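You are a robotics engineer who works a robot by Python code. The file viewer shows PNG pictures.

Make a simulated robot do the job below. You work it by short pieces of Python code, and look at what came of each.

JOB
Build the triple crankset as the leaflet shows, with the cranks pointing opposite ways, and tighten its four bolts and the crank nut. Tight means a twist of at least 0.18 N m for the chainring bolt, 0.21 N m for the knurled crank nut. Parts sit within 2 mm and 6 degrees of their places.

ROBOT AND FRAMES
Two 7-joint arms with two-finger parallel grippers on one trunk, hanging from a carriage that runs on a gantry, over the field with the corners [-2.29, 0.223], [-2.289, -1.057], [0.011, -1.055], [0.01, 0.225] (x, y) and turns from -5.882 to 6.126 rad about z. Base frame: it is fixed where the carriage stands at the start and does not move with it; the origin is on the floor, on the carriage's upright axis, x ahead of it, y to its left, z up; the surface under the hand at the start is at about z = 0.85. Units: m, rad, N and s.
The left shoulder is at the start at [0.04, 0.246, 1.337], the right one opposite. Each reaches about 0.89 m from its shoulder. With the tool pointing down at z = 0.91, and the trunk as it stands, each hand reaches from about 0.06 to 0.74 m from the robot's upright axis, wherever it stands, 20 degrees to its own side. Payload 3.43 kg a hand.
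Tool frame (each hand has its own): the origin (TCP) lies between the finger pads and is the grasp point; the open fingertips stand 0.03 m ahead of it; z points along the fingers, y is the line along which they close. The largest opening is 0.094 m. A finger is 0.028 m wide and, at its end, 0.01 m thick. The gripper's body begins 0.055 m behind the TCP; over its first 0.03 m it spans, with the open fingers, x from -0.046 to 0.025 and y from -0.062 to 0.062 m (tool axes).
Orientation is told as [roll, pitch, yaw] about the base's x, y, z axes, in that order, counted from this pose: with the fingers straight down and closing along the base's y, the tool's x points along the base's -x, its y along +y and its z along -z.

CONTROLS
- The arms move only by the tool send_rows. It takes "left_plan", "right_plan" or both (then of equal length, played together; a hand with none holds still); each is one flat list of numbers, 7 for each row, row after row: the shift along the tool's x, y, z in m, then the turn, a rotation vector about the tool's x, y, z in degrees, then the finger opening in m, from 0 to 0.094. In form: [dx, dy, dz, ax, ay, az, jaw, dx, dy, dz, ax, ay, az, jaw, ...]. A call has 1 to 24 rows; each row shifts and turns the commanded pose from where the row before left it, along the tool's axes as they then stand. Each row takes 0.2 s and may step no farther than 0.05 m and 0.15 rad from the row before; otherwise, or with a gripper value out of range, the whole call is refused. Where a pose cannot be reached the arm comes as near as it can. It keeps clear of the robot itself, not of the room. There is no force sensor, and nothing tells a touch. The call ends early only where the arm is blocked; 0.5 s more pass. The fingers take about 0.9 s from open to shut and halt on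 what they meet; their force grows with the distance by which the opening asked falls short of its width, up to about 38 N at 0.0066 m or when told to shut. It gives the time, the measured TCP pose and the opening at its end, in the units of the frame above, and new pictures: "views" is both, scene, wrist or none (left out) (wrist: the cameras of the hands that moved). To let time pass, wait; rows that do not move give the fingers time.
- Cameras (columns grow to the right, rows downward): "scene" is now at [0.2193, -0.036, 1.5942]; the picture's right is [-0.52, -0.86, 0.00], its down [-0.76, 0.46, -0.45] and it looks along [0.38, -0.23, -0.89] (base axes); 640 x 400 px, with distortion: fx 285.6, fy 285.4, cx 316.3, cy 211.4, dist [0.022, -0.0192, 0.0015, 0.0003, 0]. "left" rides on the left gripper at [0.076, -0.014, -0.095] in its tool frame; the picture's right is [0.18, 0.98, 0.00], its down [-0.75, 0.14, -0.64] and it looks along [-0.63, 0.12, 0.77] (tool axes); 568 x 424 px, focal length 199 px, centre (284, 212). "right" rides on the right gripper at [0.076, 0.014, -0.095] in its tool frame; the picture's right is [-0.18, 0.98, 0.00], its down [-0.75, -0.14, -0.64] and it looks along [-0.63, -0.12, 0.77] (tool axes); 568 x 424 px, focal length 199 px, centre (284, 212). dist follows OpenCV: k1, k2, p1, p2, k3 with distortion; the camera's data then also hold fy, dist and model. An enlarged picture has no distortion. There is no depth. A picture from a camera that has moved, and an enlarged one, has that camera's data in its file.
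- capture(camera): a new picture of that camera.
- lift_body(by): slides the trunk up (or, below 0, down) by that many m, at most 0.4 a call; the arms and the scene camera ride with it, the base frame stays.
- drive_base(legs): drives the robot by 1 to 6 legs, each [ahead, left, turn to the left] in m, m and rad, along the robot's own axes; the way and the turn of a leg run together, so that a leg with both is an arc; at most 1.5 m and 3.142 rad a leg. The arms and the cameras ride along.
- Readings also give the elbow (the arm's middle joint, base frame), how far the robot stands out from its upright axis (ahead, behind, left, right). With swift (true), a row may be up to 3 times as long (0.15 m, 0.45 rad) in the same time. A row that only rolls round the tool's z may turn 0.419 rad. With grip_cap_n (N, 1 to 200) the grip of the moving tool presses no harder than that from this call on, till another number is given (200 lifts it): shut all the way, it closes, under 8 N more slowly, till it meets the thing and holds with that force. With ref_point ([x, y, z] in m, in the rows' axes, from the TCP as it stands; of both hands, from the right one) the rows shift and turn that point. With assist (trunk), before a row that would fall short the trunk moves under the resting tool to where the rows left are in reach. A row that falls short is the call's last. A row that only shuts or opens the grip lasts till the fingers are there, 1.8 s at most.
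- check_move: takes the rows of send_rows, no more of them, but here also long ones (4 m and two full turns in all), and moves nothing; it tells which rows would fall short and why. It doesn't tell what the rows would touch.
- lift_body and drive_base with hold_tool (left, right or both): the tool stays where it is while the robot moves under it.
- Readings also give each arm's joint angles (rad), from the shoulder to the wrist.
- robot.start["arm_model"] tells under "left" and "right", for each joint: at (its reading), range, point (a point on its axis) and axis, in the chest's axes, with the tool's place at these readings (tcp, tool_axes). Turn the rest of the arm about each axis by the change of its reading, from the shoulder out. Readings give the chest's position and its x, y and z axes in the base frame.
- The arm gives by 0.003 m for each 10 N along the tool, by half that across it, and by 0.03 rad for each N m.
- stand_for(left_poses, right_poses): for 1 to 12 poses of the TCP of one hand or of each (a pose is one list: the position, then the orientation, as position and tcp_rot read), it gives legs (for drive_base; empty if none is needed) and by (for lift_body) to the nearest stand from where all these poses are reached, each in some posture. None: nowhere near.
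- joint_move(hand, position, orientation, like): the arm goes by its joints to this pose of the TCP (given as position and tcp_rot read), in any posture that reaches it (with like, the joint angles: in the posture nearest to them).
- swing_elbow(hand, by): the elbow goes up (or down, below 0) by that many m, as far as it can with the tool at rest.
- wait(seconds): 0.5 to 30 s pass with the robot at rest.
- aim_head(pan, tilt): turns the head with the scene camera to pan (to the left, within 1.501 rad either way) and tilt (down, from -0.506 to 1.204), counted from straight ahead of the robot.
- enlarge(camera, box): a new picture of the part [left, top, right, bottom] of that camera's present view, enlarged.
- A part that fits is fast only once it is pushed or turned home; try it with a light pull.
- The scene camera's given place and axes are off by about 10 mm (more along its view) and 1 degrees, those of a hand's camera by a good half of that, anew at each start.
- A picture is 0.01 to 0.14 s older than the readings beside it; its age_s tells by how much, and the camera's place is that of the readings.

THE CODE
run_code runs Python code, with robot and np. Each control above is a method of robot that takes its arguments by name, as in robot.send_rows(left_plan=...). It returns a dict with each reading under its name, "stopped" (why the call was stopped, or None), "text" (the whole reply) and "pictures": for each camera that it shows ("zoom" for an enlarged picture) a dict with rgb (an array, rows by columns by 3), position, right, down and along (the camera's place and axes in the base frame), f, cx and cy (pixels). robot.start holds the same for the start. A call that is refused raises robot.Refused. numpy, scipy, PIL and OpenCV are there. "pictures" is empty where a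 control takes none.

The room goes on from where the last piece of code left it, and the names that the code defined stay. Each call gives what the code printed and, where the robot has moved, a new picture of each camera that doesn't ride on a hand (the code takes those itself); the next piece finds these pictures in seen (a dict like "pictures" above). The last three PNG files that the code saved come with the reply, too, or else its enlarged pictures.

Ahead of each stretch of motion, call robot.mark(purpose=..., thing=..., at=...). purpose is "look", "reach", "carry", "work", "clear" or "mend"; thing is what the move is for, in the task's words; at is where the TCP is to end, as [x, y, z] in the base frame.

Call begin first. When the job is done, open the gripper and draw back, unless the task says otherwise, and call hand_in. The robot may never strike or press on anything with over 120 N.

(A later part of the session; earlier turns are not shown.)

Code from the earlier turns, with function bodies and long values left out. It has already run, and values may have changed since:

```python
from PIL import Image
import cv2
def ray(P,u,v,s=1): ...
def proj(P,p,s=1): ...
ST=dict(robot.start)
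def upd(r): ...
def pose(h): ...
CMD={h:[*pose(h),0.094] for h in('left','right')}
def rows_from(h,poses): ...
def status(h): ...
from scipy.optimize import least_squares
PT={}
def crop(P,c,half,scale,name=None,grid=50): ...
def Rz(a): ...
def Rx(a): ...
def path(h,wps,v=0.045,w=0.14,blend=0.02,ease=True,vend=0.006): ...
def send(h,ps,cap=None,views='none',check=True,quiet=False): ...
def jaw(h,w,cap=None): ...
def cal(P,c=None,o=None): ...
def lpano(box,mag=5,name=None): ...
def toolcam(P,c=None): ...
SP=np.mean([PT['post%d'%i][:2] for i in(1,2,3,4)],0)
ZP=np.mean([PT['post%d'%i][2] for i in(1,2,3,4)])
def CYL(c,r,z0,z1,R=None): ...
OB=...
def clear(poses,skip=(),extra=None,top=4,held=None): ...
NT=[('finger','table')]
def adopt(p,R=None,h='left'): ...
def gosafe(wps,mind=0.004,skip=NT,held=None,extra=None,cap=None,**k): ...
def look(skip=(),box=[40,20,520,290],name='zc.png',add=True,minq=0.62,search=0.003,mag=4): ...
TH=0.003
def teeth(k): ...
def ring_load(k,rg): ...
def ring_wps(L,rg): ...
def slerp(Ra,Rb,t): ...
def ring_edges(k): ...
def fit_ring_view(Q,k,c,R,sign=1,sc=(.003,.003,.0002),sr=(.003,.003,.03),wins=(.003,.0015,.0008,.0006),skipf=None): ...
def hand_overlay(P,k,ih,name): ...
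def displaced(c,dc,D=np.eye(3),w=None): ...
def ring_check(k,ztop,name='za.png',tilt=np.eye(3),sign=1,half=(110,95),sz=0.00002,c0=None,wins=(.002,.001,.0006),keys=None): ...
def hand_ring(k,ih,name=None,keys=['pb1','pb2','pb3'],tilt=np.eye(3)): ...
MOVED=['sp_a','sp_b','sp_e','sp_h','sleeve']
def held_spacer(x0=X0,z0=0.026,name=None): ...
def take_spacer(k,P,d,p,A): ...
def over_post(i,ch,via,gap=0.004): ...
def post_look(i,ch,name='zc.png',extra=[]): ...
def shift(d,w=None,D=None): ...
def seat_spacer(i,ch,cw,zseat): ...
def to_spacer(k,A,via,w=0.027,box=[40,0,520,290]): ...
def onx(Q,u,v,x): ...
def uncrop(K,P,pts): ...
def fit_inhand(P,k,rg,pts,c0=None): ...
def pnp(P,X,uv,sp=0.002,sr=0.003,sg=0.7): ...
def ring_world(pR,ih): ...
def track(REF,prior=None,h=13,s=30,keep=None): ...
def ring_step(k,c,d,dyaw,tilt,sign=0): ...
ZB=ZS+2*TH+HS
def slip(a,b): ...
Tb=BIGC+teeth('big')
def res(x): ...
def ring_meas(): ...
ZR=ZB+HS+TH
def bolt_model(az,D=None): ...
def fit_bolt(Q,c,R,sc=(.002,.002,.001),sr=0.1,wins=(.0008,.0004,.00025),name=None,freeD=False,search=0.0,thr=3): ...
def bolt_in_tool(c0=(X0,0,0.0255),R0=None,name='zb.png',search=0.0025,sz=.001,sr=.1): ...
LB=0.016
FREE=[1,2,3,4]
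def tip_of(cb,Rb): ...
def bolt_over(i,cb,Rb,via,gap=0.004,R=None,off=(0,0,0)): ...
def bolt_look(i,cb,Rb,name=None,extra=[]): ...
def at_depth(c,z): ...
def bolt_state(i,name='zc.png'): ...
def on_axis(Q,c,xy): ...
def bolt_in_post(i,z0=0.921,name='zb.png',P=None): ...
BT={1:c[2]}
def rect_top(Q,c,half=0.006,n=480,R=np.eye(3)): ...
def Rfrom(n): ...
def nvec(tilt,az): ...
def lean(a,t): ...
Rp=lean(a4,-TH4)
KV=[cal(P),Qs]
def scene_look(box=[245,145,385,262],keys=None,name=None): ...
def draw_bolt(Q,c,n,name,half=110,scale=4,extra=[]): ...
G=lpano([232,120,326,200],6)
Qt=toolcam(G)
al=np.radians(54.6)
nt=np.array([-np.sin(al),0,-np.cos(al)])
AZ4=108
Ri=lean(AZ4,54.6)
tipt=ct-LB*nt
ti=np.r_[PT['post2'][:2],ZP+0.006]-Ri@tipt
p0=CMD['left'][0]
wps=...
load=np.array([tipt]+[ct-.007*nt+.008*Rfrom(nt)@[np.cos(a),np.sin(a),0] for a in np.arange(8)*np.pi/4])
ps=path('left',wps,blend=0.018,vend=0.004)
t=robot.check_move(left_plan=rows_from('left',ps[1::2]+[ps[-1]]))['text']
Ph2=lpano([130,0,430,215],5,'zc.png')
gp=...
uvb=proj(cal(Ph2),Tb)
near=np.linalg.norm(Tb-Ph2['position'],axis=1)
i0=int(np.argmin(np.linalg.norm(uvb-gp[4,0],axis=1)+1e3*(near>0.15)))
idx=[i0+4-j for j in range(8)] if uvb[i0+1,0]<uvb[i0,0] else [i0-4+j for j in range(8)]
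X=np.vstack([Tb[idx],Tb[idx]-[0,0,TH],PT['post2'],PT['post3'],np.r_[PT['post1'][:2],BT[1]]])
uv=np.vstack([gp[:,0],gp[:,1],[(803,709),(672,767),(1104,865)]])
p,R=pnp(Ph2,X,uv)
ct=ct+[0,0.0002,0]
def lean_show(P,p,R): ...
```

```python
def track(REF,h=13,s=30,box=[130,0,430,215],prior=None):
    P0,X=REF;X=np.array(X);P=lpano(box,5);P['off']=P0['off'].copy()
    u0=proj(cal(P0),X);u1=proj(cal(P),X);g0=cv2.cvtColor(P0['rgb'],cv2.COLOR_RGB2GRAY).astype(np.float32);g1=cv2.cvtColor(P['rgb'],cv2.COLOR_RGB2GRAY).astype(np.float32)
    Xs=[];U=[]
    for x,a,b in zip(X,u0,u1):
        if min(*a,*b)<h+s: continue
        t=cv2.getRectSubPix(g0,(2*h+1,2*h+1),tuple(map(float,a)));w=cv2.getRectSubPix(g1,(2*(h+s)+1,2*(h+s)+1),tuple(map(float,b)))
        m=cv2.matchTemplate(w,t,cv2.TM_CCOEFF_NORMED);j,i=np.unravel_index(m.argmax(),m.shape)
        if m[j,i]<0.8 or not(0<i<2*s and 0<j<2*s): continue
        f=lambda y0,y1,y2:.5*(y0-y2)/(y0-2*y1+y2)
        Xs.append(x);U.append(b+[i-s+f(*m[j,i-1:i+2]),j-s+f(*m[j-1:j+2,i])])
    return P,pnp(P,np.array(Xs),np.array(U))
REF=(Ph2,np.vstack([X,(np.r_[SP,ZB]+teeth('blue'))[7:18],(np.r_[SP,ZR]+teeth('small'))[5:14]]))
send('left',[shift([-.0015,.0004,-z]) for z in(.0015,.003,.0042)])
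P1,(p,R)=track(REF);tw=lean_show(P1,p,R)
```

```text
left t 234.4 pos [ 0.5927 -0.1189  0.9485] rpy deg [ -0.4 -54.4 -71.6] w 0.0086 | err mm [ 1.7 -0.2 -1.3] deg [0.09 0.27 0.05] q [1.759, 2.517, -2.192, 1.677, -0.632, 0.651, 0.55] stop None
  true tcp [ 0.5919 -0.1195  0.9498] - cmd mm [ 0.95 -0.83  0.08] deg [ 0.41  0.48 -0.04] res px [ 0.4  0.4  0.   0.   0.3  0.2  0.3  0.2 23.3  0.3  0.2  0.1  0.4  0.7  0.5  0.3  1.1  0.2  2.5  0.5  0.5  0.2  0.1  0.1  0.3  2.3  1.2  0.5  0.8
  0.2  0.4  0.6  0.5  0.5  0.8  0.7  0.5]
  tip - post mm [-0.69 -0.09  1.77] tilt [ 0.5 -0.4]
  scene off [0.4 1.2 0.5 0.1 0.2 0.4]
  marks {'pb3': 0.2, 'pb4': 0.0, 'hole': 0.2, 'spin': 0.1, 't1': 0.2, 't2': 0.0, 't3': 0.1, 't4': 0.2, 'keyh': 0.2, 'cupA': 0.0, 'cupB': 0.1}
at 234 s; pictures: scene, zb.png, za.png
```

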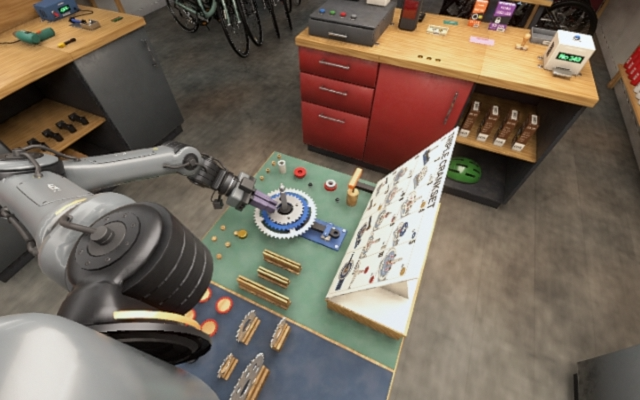

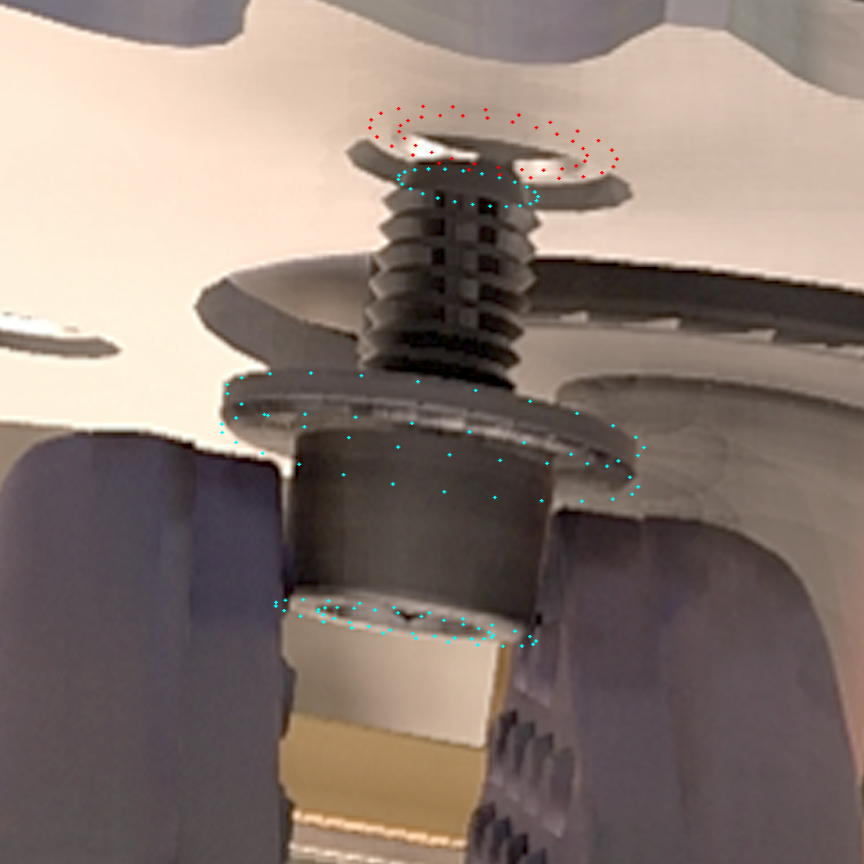

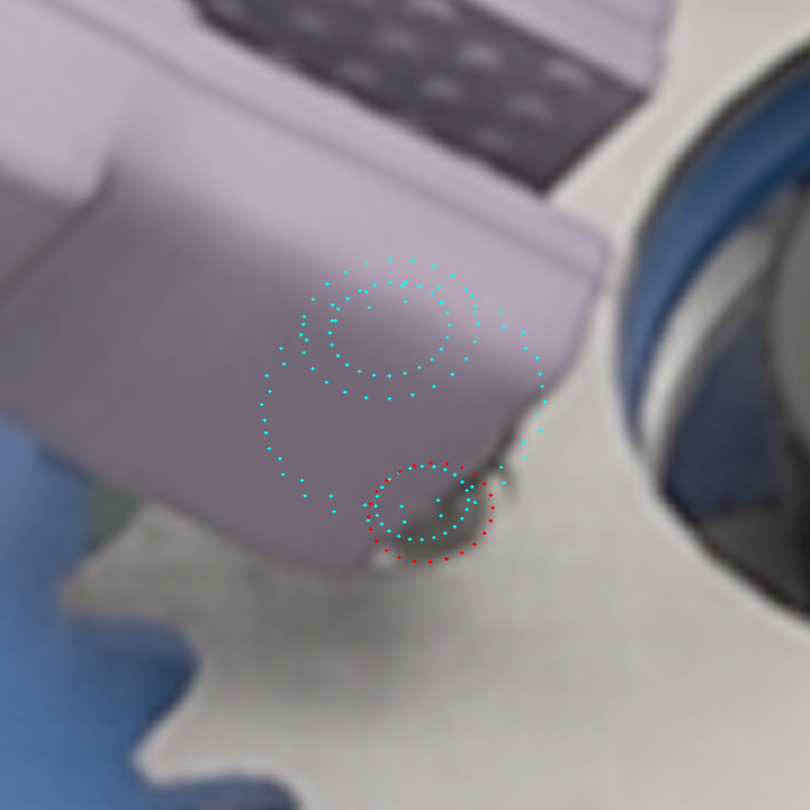

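```python
ct=ct+Ri.T@np.array([-.00028,.00086,0])
send('left',[shift([.0008,-.0006,-z]) for z in(.0004,.0014,.0024)])
P1,(p,R)=track(REF);tw=lean_show(P1,p,R)
```

```text
left t 235.3 pos [ 0.5947 -0.1197  0.9458] rpy deg [ -0.4 -54.4 -71.7] w 0.0086 | err mm [ 2.9 -0.4 -1.6] deg [ 0.09  0.27 -0.06] q [1.768, 2.51, -2.201, 1.67, -0.63, 0.648, 0.548] stop None
  true tcp [ 0.5936 -0.1207  0.9473] - cmd mm [ 1.81 -1.4  -0.07] deg [ 0.42  0.49 -0.08] res px [ 0.3  0.2  0.   0.1  0.5  1.4  0.3  0.3 31.3  0.6  0.5  0.   0.4  0.5  0.7  0.4  0.7  0.4  0.9  0.3  0.3  0.3  0.3  0.3  3.4  1.3  1.2  0.5  0.4
  0.2  0.5  0.7  0.5  0.5  0.6]
  tip - post mm [ 0.67 -0.4  -0.77] tilt [ 0.5 -0.4]
  scene off [0.3 1.2 0.5 0.  0.3 0.4]
  marks {'pb3': 0.2, 'pb4': 0.0, 'hole': 0.2, 'spin': 0.1, 't1': 0.2, 't2': 0.0, 't3': 0.1, 't4': 0.2, 'keyh': 0.2, 'cupA': 0.0, 'cupB': 0.1}
at 235 s; pictures: scene, zb.png, za.png
```

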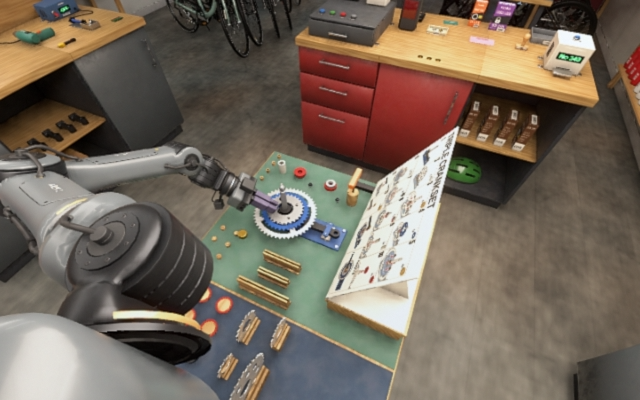

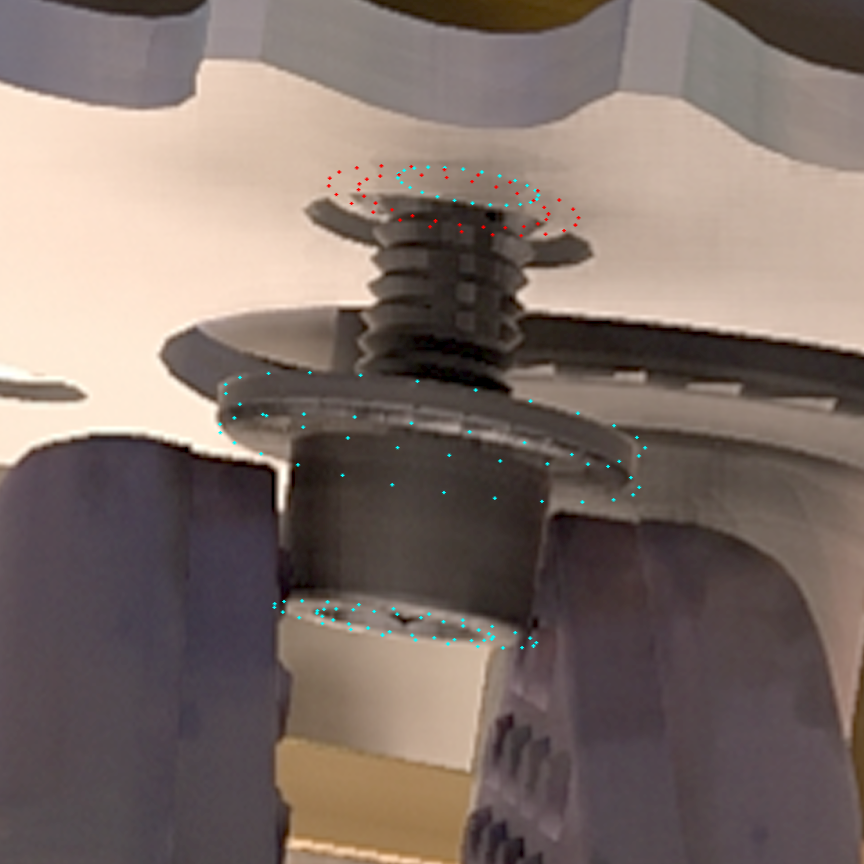

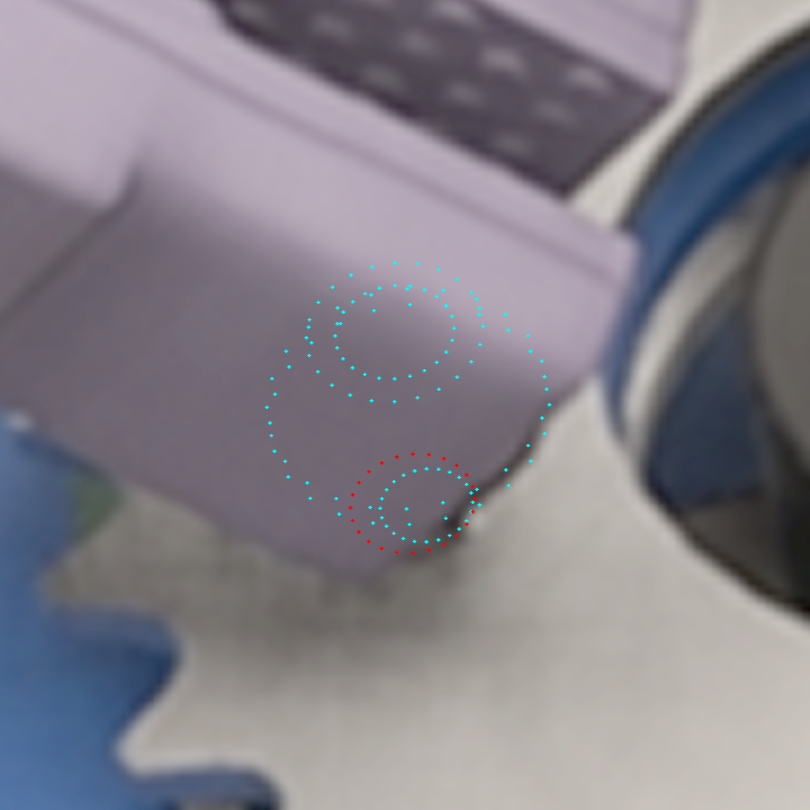

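```python
send('left',[shift([-.0003,.0001,-z]) for z in(.001,.002,.003)])
P1,(p,R)=track(REF);tw=lean_show(P1,p,R)
```

```text
left t 236.1 pos [ 0.5928 -0.1185  0.9421] rpy deg [ -0.3 -54.3 -71.7] w 0.0086 | err mm [ 1.3  0.7 -2.3] deg [0.22 0.25 0.09] q [1.772, 2.51, -2.21, 1.665, -0.627, 0.648, 0.543] stop None
  true tcp [ 0.5929 -0.1204  0.9438] - cmd mm [ 1.43 -1.2  -0.51] deg [ 0.48  0.46 -0.01] res px [ 0.7  0.7  0.4  0.2  1.   1.5  0.   0.2 28.1  0.5  0.2  0.1  0.4  1.1  0.3  0.7 10.6  0.4  0.3  0.5  0.1  1.3  2.2  0.5  0.4  0.6  0.5  0.9  0.6
  3.2  0.9]
  tip - post mm [ 0.03 -0.05 -4.22] tilt [ 0.5 -0.5]
  scene off [0.4 1.2 0.4 0.1 0.2 0.5]
  marks {'pb3': 0.2, 'pb4': 0.0, 'hole': 0.3, 'spin': 0.1, 't1': 0.2, 't2': 0.1, 't3': 0.0, 't4': 0.2, 'keyh': 0.2, 'cupA': 0.0, 'cupB': 0.0}
at 236 s; pictures: scene, zb.png, za.png
```

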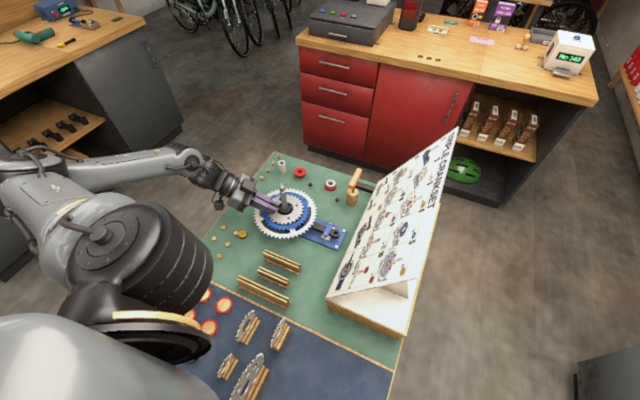

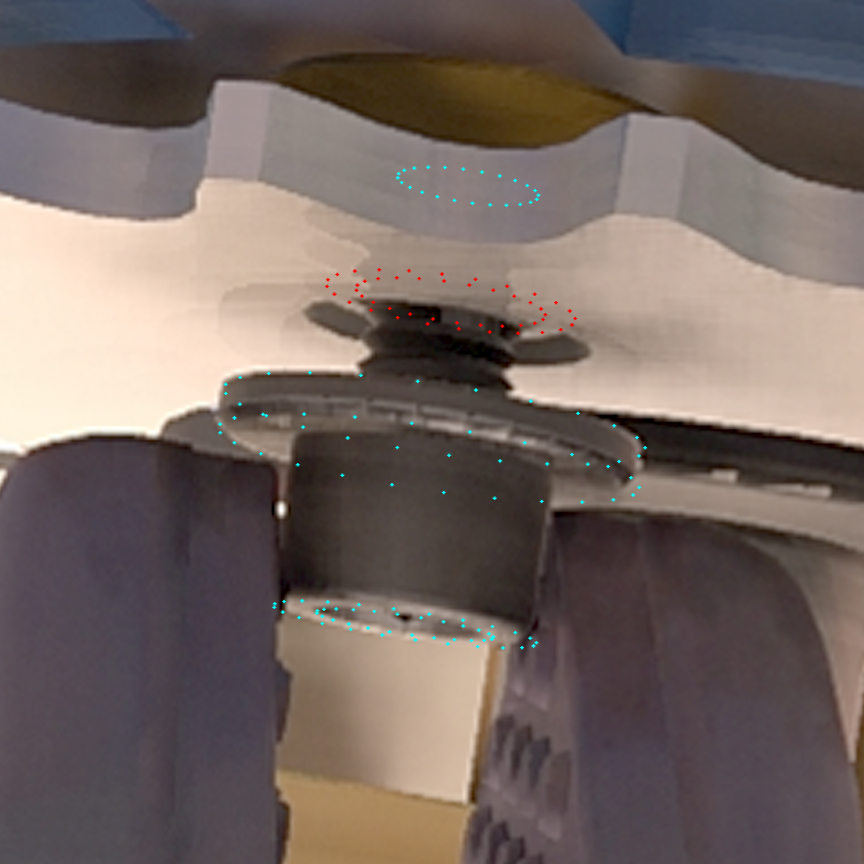

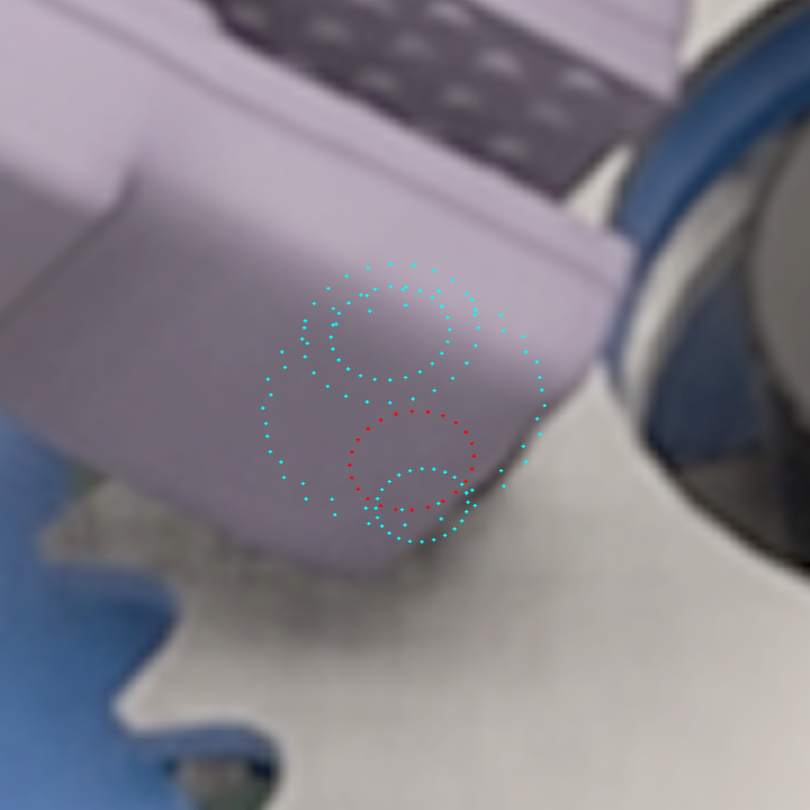

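```python
robot.mark(purpose='clear',thing='chainring bolt',at=[0.62,-0.07,1.0])
jaw('left',0.019);FREE.remove(2);OB['b2']=CYL(PT['post2'],.008,ZR,0.921)
P1,(p,R)=track(REF);adopt(p);BT[2]=0.9207
draw_bolt(cal(P1),np.r_[PT['post2'][:2],BT[2]],np.array([0,0,1.]),'za.png',half=110,scale=2.5)
def draw_box(Q,c,R,h,im,col=(0,255,255),rr=0):
    for ax in range(3):
        o=[i for i in range(3) if i!=ax]
        for s1 in(-1,1):
            for s2 in(-1,1):
                for t in np.linspace(-1,1,int(h[ax]/0.0015)+2):
                    X=np.zeros(3);X[ax]=t*h[ax];X[o[0]]=s1*h[o[0]];X[o[1]]=s2*h[o[1]];W=c+R@X
                    if (W-Q['position'])@Q['along']>0.01: cv2.circle(im,tuple((np.clip(proj(Q,W),-1e4,1e4)*16).round().astype(int)),20,col,-1,cv2.LINE_AA,4)
    return im
kc=np.array([0.779,-0.3255,0.966]);kh=[.045,.009,.009];kR=Rz(0)
S,Qs=scene_look()
K1=crop(KV[0],(1620,330),(300,330),1.5);K2=crop(Qs,proj(Qs,kc-[0,0,.03]),(90,130),4)
Image.fromarray(draw_box(K1,kc,kR,kh,K1['rgb'].copy())).save('zb.png');Image.fromarray(draw_box(K2,kc,kR,kh,K2['rgb'].copy())).save('zc.png')
```

```text
left t 237.0 pos [ 0.5926 -0.1197  0.9431] rpy deg [ -0.3 -54.3 -71.7] w 0.0189 | err mm [ 1.1 -0.5 -1.3] deg [0.22 0.25 0.09] q [1.773, 2.51, -2.21, 1.669, -0.625, 0.644, 0.545] stop None
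  true tcp [ 0.5924 -0.1217  0.9439] - cmd mm [ 0.95 -2.46 -0.44] deg [ 0.53  0.47 -0.02] res px [ 0.7  0.6  0.3  0.4  0.3  1.4  0.3  0.3 17.7  0.3  0.4  0.2  0.2  0.8  0.3  0.6  0.5  0.4  0.5  0.2  0.8  1.8  0.5  0.5  0.4  0.3  0.6  0.5  1.5
  1.3]
  scene off [0.3 1.1 0.5 0.  0.3 0.5]
  marks {'pb4': 0.1, 'hole': 0.2, 'spin': 0.2, 't1': 0.1, 't2': 0.1, 't3': 0.1, 't4': 0.1, 'keyh': 0.1, 'cupA': 0.1, 'cupB': 0.1}
at 237 s; pictures: scene, za.png, zb.png, zc.png
```

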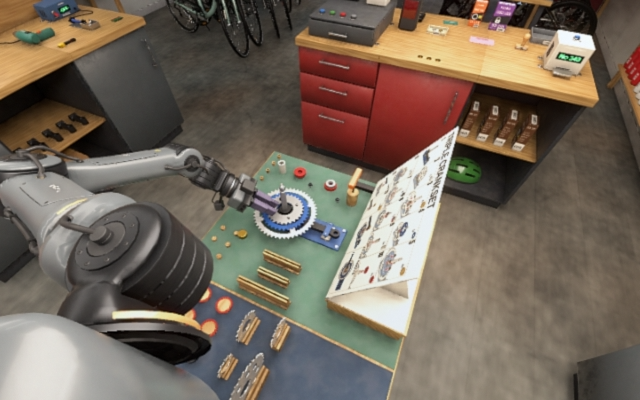

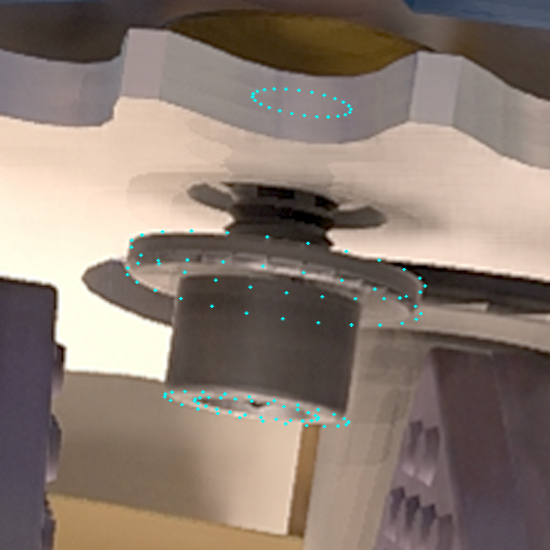

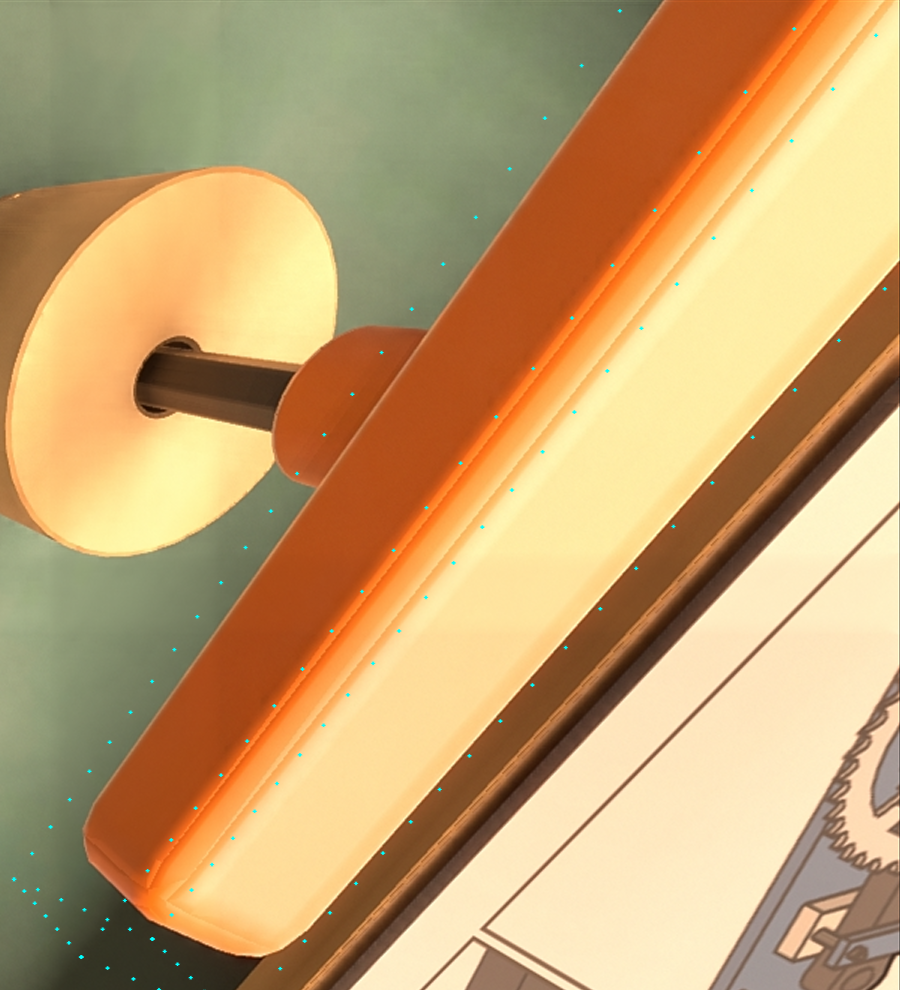

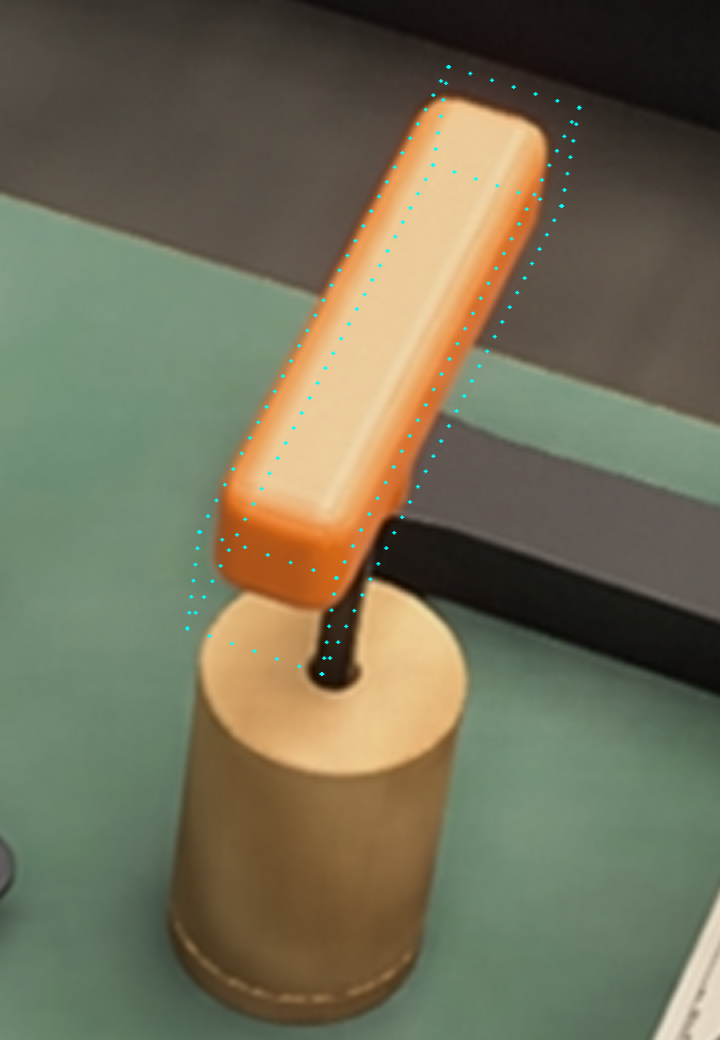

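```python
def rbox_sd(X,h,r):
    q=np.abs(X)-(np.array(h)-r);return np.linalg.norm(np.maximum(q,0),axis=-1)+np.minimum(q.max(-1),0)-r
def sil_res(rays,c,R,h,r):
    out=[]
    for o,v in rays:
        t=(c-o)@v+np.linspace(-.06,.06,601);out.append(rbox_sd((o+t[:,None]*v-c)@R,h,r).min())
    return np.array(out)
rays=[ray(K1,*u)[:2] for u in [(660,3),(430,328),(318,487),(100,797),(84,835),(88,862),(150,917),(215,947),(262,957),(290,942),(560,645),(898,262)]]+[ray(K2,*u)[:2] for u in [(216,560),(225,485),(320,295),(420,115),(450,96),(500,106),(545,135),(540,210),(475,345),(415,460),(345,592),(320,608),(260,597),(222,575)]]
f=lambda x:np.r_[sil_res(rays,x[:3],cv2.Rodrigues(x[3:6])[0],x[6:9],x[9])/.0002,x[3:5]/.015,(x[9]-.003)/.001]
s=least_squares(f,np.r_[kc,0,0,0,.04,.009,.009,.003],x_scale=.001,diff_step=None);x=s.x;print(x.round(4),np.degrees(x[3:6]).round(1),s.fun.round(1))
kc=x[:3];kR=cv2.Rodrigues(x[3:6])[0];kh=x[6:9];kr=x[9]
def KEYOB(c,R): return lambda X:np.minimum(rbox_sd((X-c)@R,kh,kr),CYL(c,.0065,c[2]-.11,c[2])(X))
OB['key']=KEYOB(kc,kR)
for t in(14,18,22,26):
  for a in(90,110):
    al_=np.radians(t);n_=np.array([-np.sin(al_),0,-np.cos(al_)]);v_=np.array([-np.cos(al_),0,np.sin(al_)]);c_=np.array([.0135,-.0002,.03])+.0053*n_+.004*v_
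    R_=lean(a,t);print(t,a,c_,end='');clear([(PT['bolt3']-R_@c_,R_,.022)],['bolt3'],top=3)
  for a in(-45,-20):
    R_=lean(a,t);print('   post4',a,end='');clear([(np.r_[PT['post4'][:2],.9207]-R_@c_,R_,.02)],[],top=3)
```

```text
[ 0.7792 -0.3249  0.9683 -0.0063  0.0058  0.0014  0.0403  0.0089  0.0101  0.0052] [-0.4  0.3  0.1] [ 0.   0.1  0.  -0.4  0.2  1.3 -0.7 -0.4  0.9 -1.1 -0.   0.3 -0.5 -1.5  1.9 -0.1 -0.4  0.6 -0.3  0.1  0.9  0.4 -0.6 -0.9  0.7 -0.  -0.4  0.4  2.2]
14 90 [ 0.0083 -0.0002  0.0258]  clearance mm: bump/key 2.4@0, finger/holder 3.7@0, finger/table 10.8@0
14 110 [ 0.0083 -0.0002  0.0258]  clearance mm: bump/key -5.0@0, finger/holder 8.9@0, finger/table 10.8@0
   post4 -45  clearance mm: bump/thread -0.2@0, bump/spindle 1.4@0, finger/smallseat 5.8@0
   post4 -20  clearance mm: bump/thread -1.7@0, bump/spindle 0.7@0, finger/spindle 3.2@0
18 90 [ 0.0081 -0.0002  0.0262]  clearance mm: finger/holder 4.2@0, bump/key 8.3@0, finger/table 10.8@0
18 110 [ 0.0081 -0.0002  0.0262]  clearance mm: bump/key 0.7@0, finger/holder 9.4@0, finger/table 10.8@0
   post4 -45  clearance mm: bump/spindle 5.4@0, finger/smallseat 5.7@0, bump/thread 6.7@0
   post4 -20  clearance mm: bump/thread 3.4@0, finger/spindle 3.7@0, bump/spindle 4.7@0
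22 90 [ 0.0078 -0.0002  0.0266]  clearance mm: finger/holder 4.8@0, finger/table 10.7@0, bump/key 15.1@0
22 110 [ 0.0078 -0.0002  0.0266]  clearance mm: bump/key 7.1@0, finger/holder 10.0@0, finger/table 10.7@0
   post4 -45  clearance mm: finger/smallseat 5.7@0, finger/post4 8.5@0, finger/spacer4 9.0@0
   post4 -20  clearance mm: finger/spindle 4.4@0, finger/smallseat 5.7@0, finger/post4 8.5@0
26 90 [ 0.0076 -0.0002  0.027 ]  clearance mm: finger/holder 5.6@0, finger/table 10.7@0, finger/key 17.1@0
26 110 [ 0.0076 -0.0002  0.027 ]  clearance mm: finger/holder 10.7@0, finger/table 10.7@0, bump/key 14.1@0
   post4 -45  clearance mm: finger/smallseat 5.7@0, finger/post4 8.4@0, finger/spacer4 9.0@0
   post4 -20  clearance mm: finger/spindle 5.2@0, finger/smallseat 5.7@0, finger/post4 8.4@0
at 237 s; pictures: none, as the robot has not moved
```

```python
LN=26;al=np.radians(LN);nt=np.array([-np.sin(al),0,-np.cos(al)]);vt=np.array([-np.cos(al),0,np.sin(al)]);ct=np.array([.0135,-.0001,.03])+.0052*nt+.002*vt
Rp=lean(110,LN);pp=PT['bolt3']-Rp@ct;p0,Rc,_=CMD['left']
robot.mark(purpose='reach',thing='chainring bolt',at=pp.tolist())
gosafe([(p0+[-.001,.004,.018],Rc,.019),(p0+[0.004,.03,.045],lean(108,50),.02),([0.68,-0.09,1.005],lean(109,36),.022),([0.745,-0.2,0.99],lean(110,28),.022),(pp+[-.004,.012,.05],Rp,.022),(pp+[0,0,.02],Rp,.022)],blend=0.018,skip=NT+[('finger','b2'),('finger','smallseat'),('finger','post2')])
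P,d,p,R=look(box=[40,0,520,290],skip=MOVED,add=False,minq=0.62,search=0.004)
G=lpano([250,115,320,185],6);G['off']=P['off'];Gb=cal(G)
cb,Rb=fit_bolt(Gb,PT['bolt3'],np.eye(3),sc=(.002,.002,1e-5),sr=1e-5,search=0.003);K=draw_bolt(Gb,cb,np.array([0,0,1.]),'zb.png')
```

```text
clearance mm: finger/spindle 7.9@0, finger/holder 8.8@23, finger/bolt3 14.1@23, bump/key 15.6@23
left t 239.7 pos [ 0.761  -0.2749  0.9137] rpy deg [  0.  -26.  -70.2] w 0.0216 | err mm [ 0.6  2.8 -1.2] deg [-0.01 -0.   -0.24] q [1.524, 1.674, -2.129, 1.424, -0.553, 0.286, 1.166] stop None
cupA [-0.2  0.1] [ 9.14 16.44] q1.00 | crhole [-0.5  0.4] [6.73] q0.91 | 
  true tcp [ 0.7608 -0.2763  0.9155] - cmd mm [0.37 1.41 0.57] deg [-0.04 -0.   -0.18] n 2
  bolt top [ 0.7616 -0.281   0.8672] tilt deg [-0.  0.] inliers 87/118
at 240 s; pictures: scene, zc.png, za.png, zb.png
```

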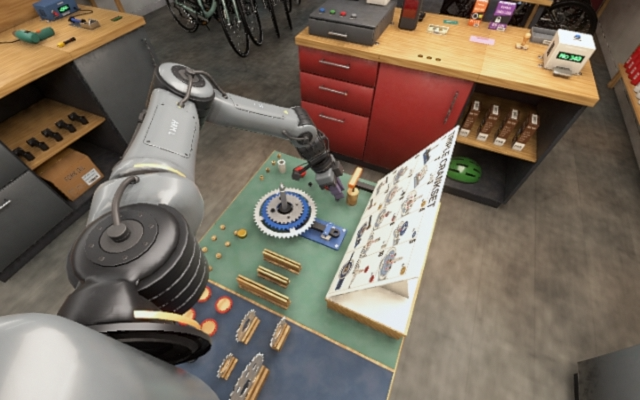

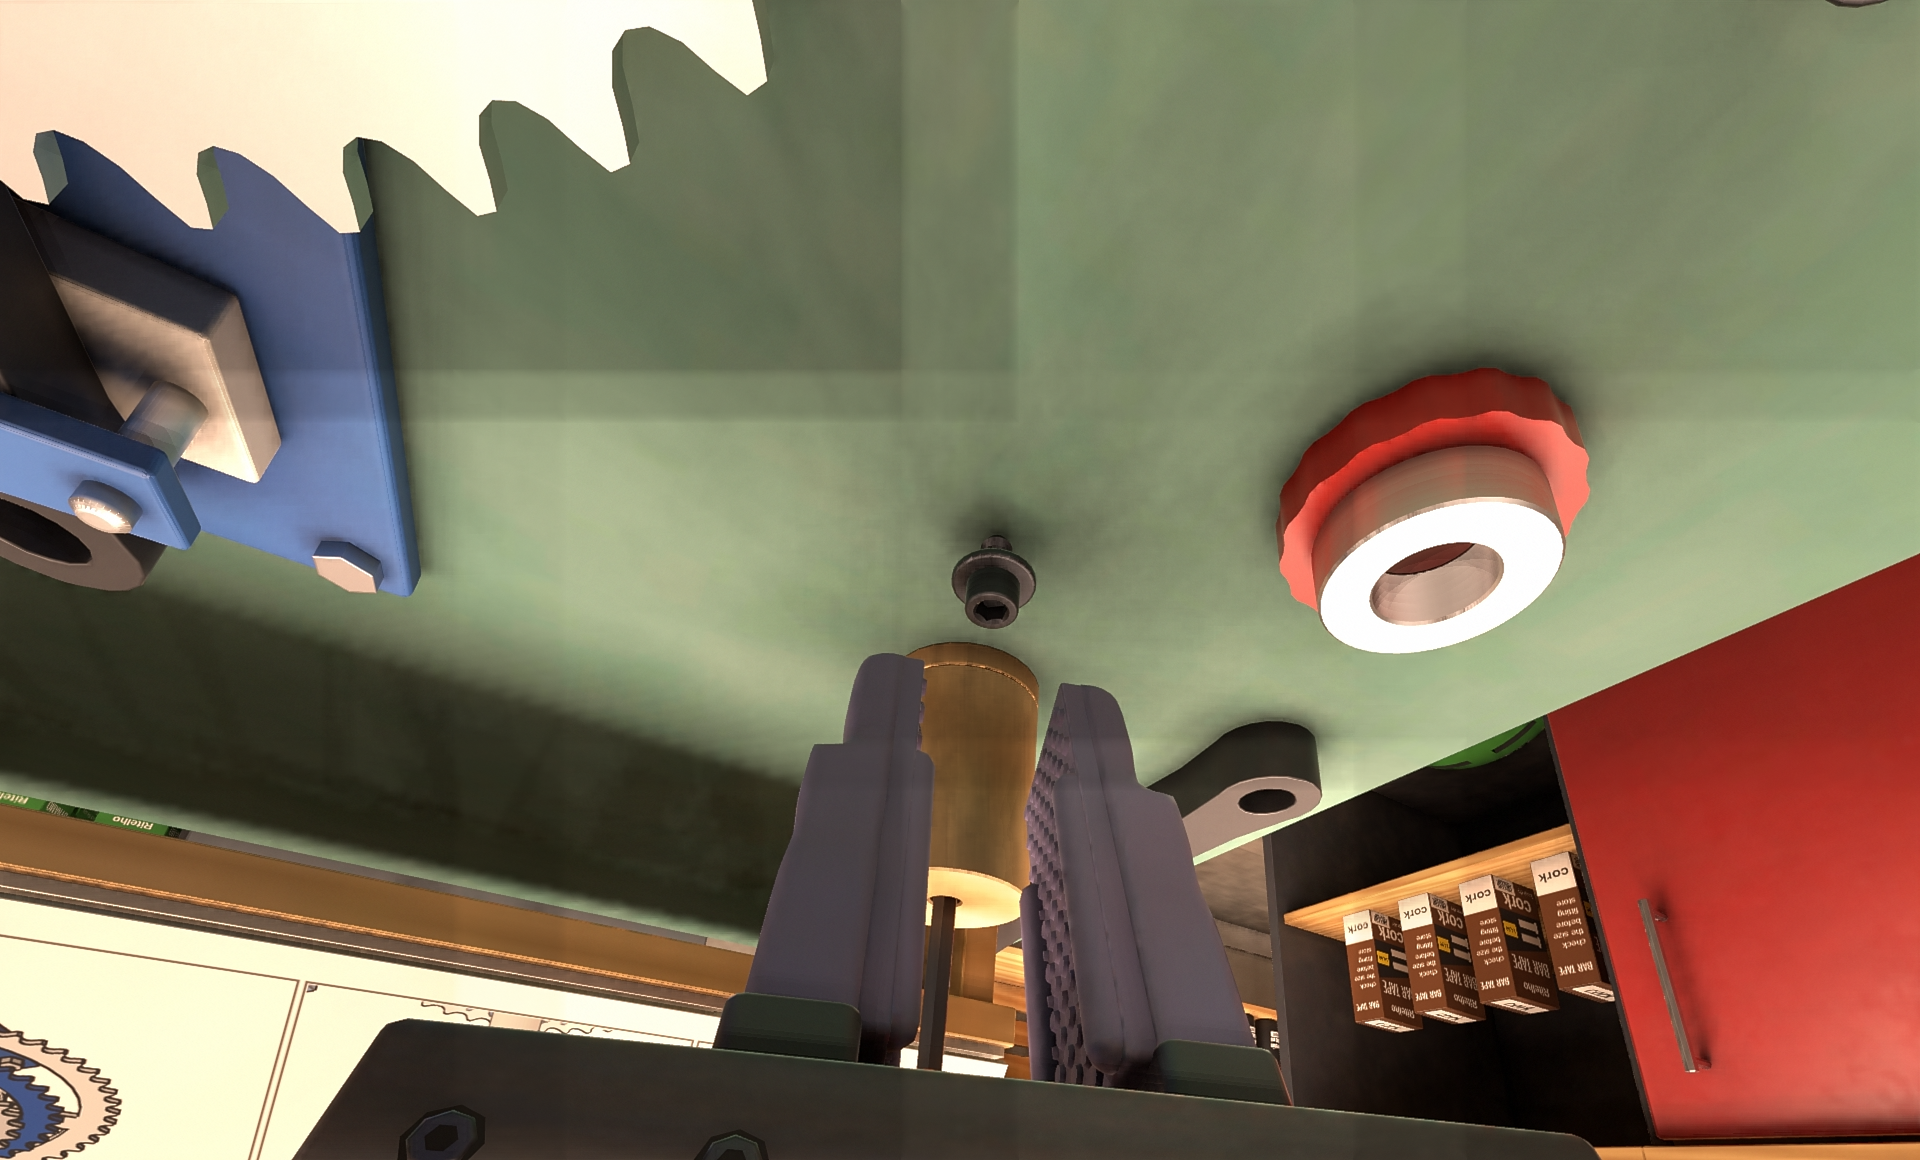

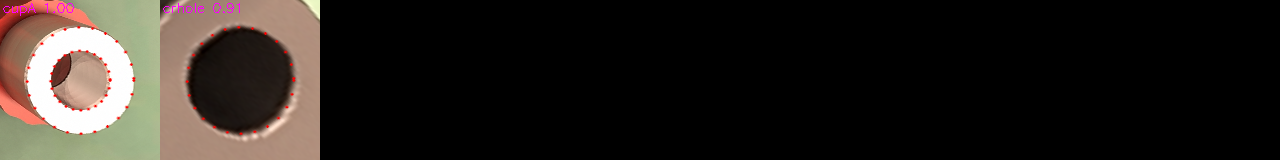

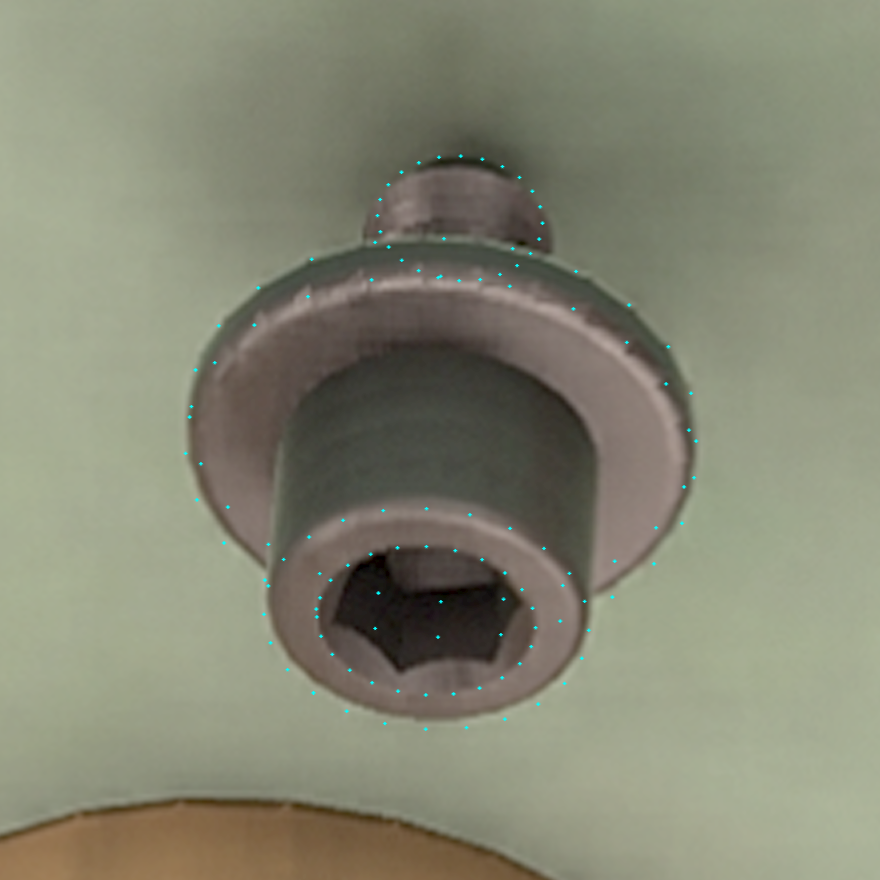

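```python
CUPV=[cal(P)];PT['bolt3']=cb;pp=cb-Rp@ct;adopt(p);rd0=pose('left')[0].copy();p_0=p.copy()
gosafe([(pp+[0,0,.0003],Rp,.022)],vend=0.004,skip=NT+['bolt3'],mind=0.002)
pe=p_0+pose('left')[0]-rd0;print('by reading',((pe-pp)*1000).round(2),'bolt in tool',Rp.T@(cb-pe),ct)
def bolt_tool(c0,n0,name='zb.png',sz=.001,sr=.03,search=0.002):
    G=lpano([232,120,326,200],6);Qt=toolcam(G);R0=Rx(180) @Rfrom(Rx(180)@n0)
    c,Rb=fit_bolt(Qt,c0,R0,sc=(sz,sz,sz),sr=sr,search=search)
    if name: draw_bolt(Qt,c,Rb[:,2],name,half=130,scale=3.2)
    return c,Rb[:,2]
c_,n_=bolt_tool(Rp.T@(cb-pe),nt,sz=.002,sr=.003)
```

```text
clearance mm: finger/holder 8.4@5, bump/key 11.7@5, finger/key 19.9@5, finger/cupA 24.6@5
left t 240.6 pos [ 0.762 -0.277  0.893] rpy deg [  0.1 -26.  -70.2] w 0.0216 | err mm [ 1.3  1.1 -2.2] deg [ 0.02 -0.1  -0.19] q [1.456, 1.607, -2.19, 1.379, -0.415, 0.307, 1.227] stop None
by reading [ 1.1  -0.3  -0.13] bolt in tool [ 0.01   -0.001   0.0258] [ 0.0094 -0.0001  0.0262]
  bolt top [0.01   0.0004 0.0255] tilt deg [-25.1  -0. ] inliers 82/118
at 241 s; pictures: scene, zb.png
```

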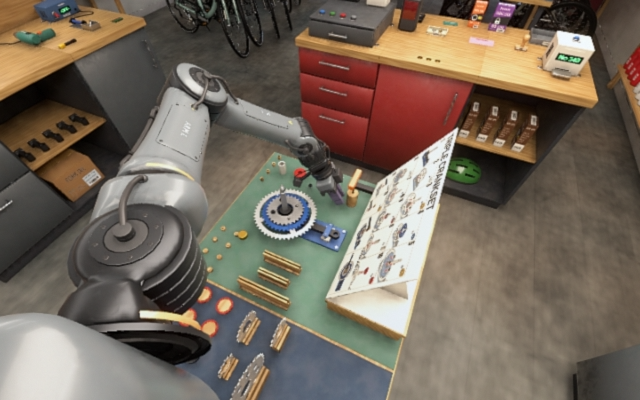

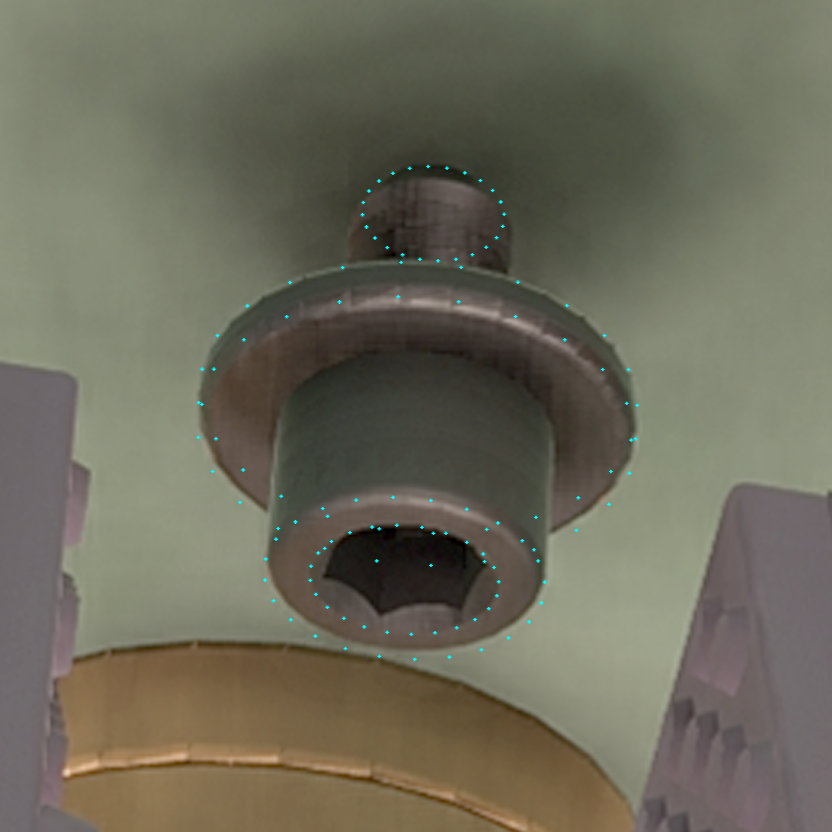

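```python
rd1=pose('left')[0].copy()
send('left',[shift([0,0,.0006],0.022),shift([0,0,.0006],0.0)],cap=13,check=False)
if ST['left_width']>0.012: upd(robot.wait(seconds=0.6));status('left')
c0=c_-Rp.T@(pose('left')[0]-rd1);c0[1]=-0.0001;print(c0)
ct,nt2=bolt_tool(c0,nt,sz=.0004,sr=.03,search=0.0012)
```

```text
left t 242.1 pos [ 0.7606 -0.2773  0.8952] rpy deg [  0.1 -26.1 -70.3] w 0.008 | err mm [-0.1  0.8 -0.6] deg [-0.08 -0.14 -0.25] q [1.457, 1.611, -2.187, 1.382, -0.419, 0.305, 1.223] stop None
[ 0.0108 -0.0001  0.0276]
  bolt top [0.0107 0.0001 0.0268] tilt deg [-29.4  -1.4] inliers 27/118
at 242 s; pictures: scene, zb.png
```

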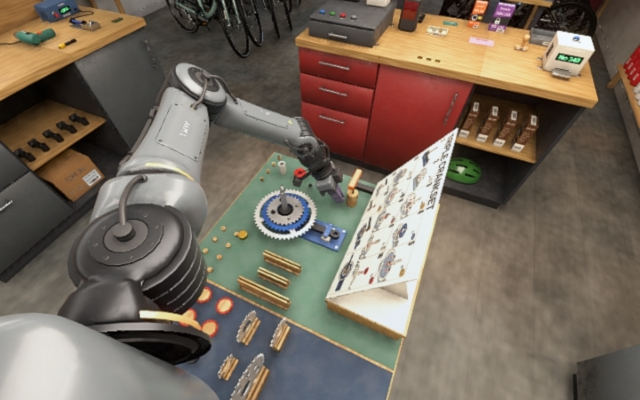

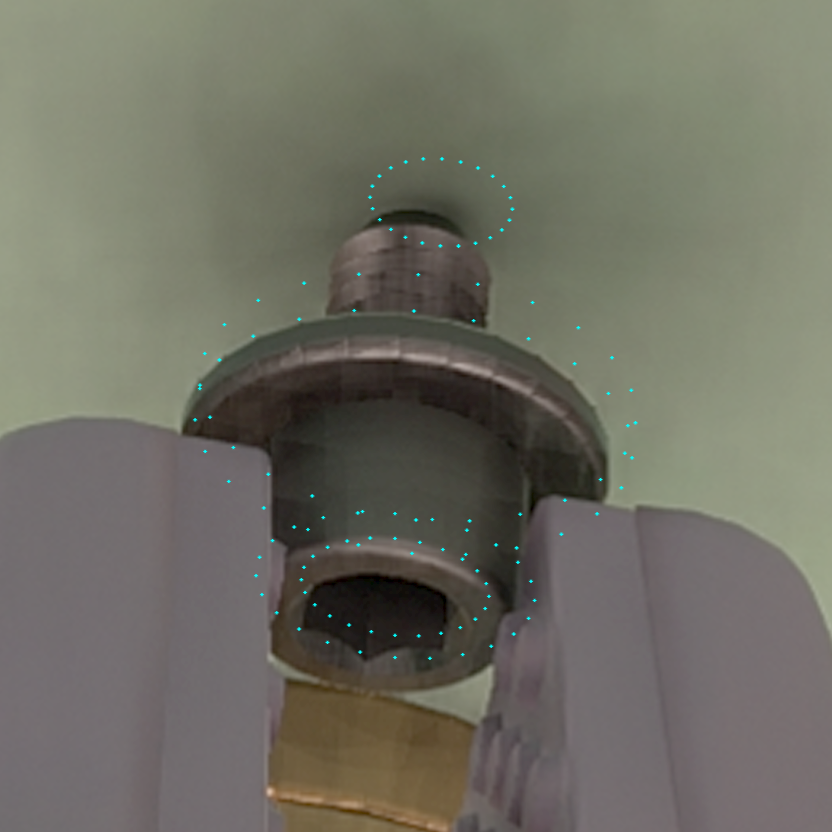

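```python
ct,nt2=bolt_tool(np.array([0.0097,-0.0003,0.0263]),nt,sz=.0004,sr=.05,search=0.002)
```

```text
bolt top [ 0.0089 -0.0003  0.0271] tilt deg [-26.6  -1.4] inliers 57/118
at 242 s; pictures: zb.png
```

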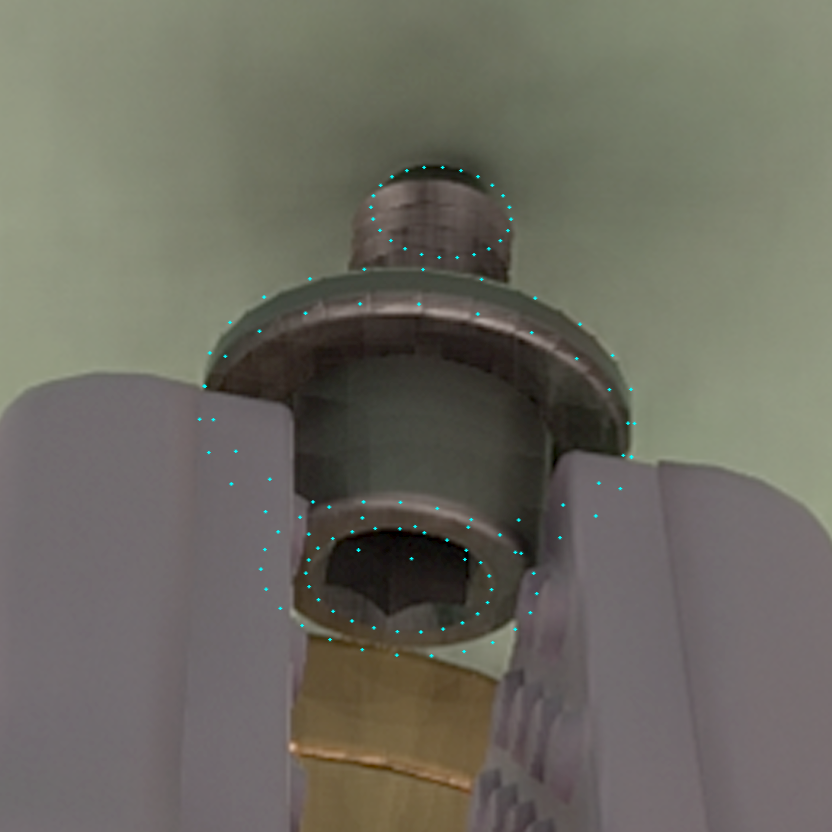

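```python
al=np.radians(27.3);nt=np.array([-np.sin(al),-0.008,-np.cos(al)]);nt/=np.linalg.norm(nt);OB.pop('bolt3')
Ri=lean(-38,27.3);tipt=ct-LB*nt;ti=np.r_[PT['post4'][:2],ZP+0.005]-Ri@tipt;p0=CMD['left'][0]
wps=[(p0+[-.002,.008,.03],Rp,0),([0.745,-0.235,0.965],lean(95,26),0),([0.71,-0.2,0.985],lean(35,27),0),(ti+[0.012,-0.004,0.03],lean(-28,27.3),0),(ti+[0,0,0.014],Ri,0),(ti,Ri,0)]
load=np.array([tipt]+[ct-.007*nt+.008*Rfrom(nt)@[np.cos(a),np.sin(a),0] for a in np.arange(8)*np.pi/4])
robot.mark(purpose='carry',thing='chainring bolt',at=ti.tolist())
gosafe(wps,blend=0.018,vend=0.004,held=.009,extra=load,skip=NT+[('load','table'),('load','post4'),('load','smallseat')])
Ph2=lpano([130,0,430,215],5,'zc.png')
c_,n_=bolt_tool(ct,nt,sz=.0003,sr=.05,search=0.001)
```

```text
clearance mm: finger/spindle 7.5@47, load/spacer4 7.5@47, finger/holder 9.0@0, load/blueseat 12.0@47
left t 248.8 pos [ 0.6547 -0.189   0.959 ] rpy deg [ -0.1 -27.4 142. ] w 0.008 | err mm [0.7 0.8 0.8] deg [0.09 0.04 0.01] q [-0.899, 2.218, -0.396, 1.545, -0.597, 0.73, -0.974] stop None
  bolt top [ 0.0091 -0.0002  0.027 ] tilt deg [-26.9  -0.7] inliers 61/118
at 249 s; pictures: scene, zc.png, zb.png
```

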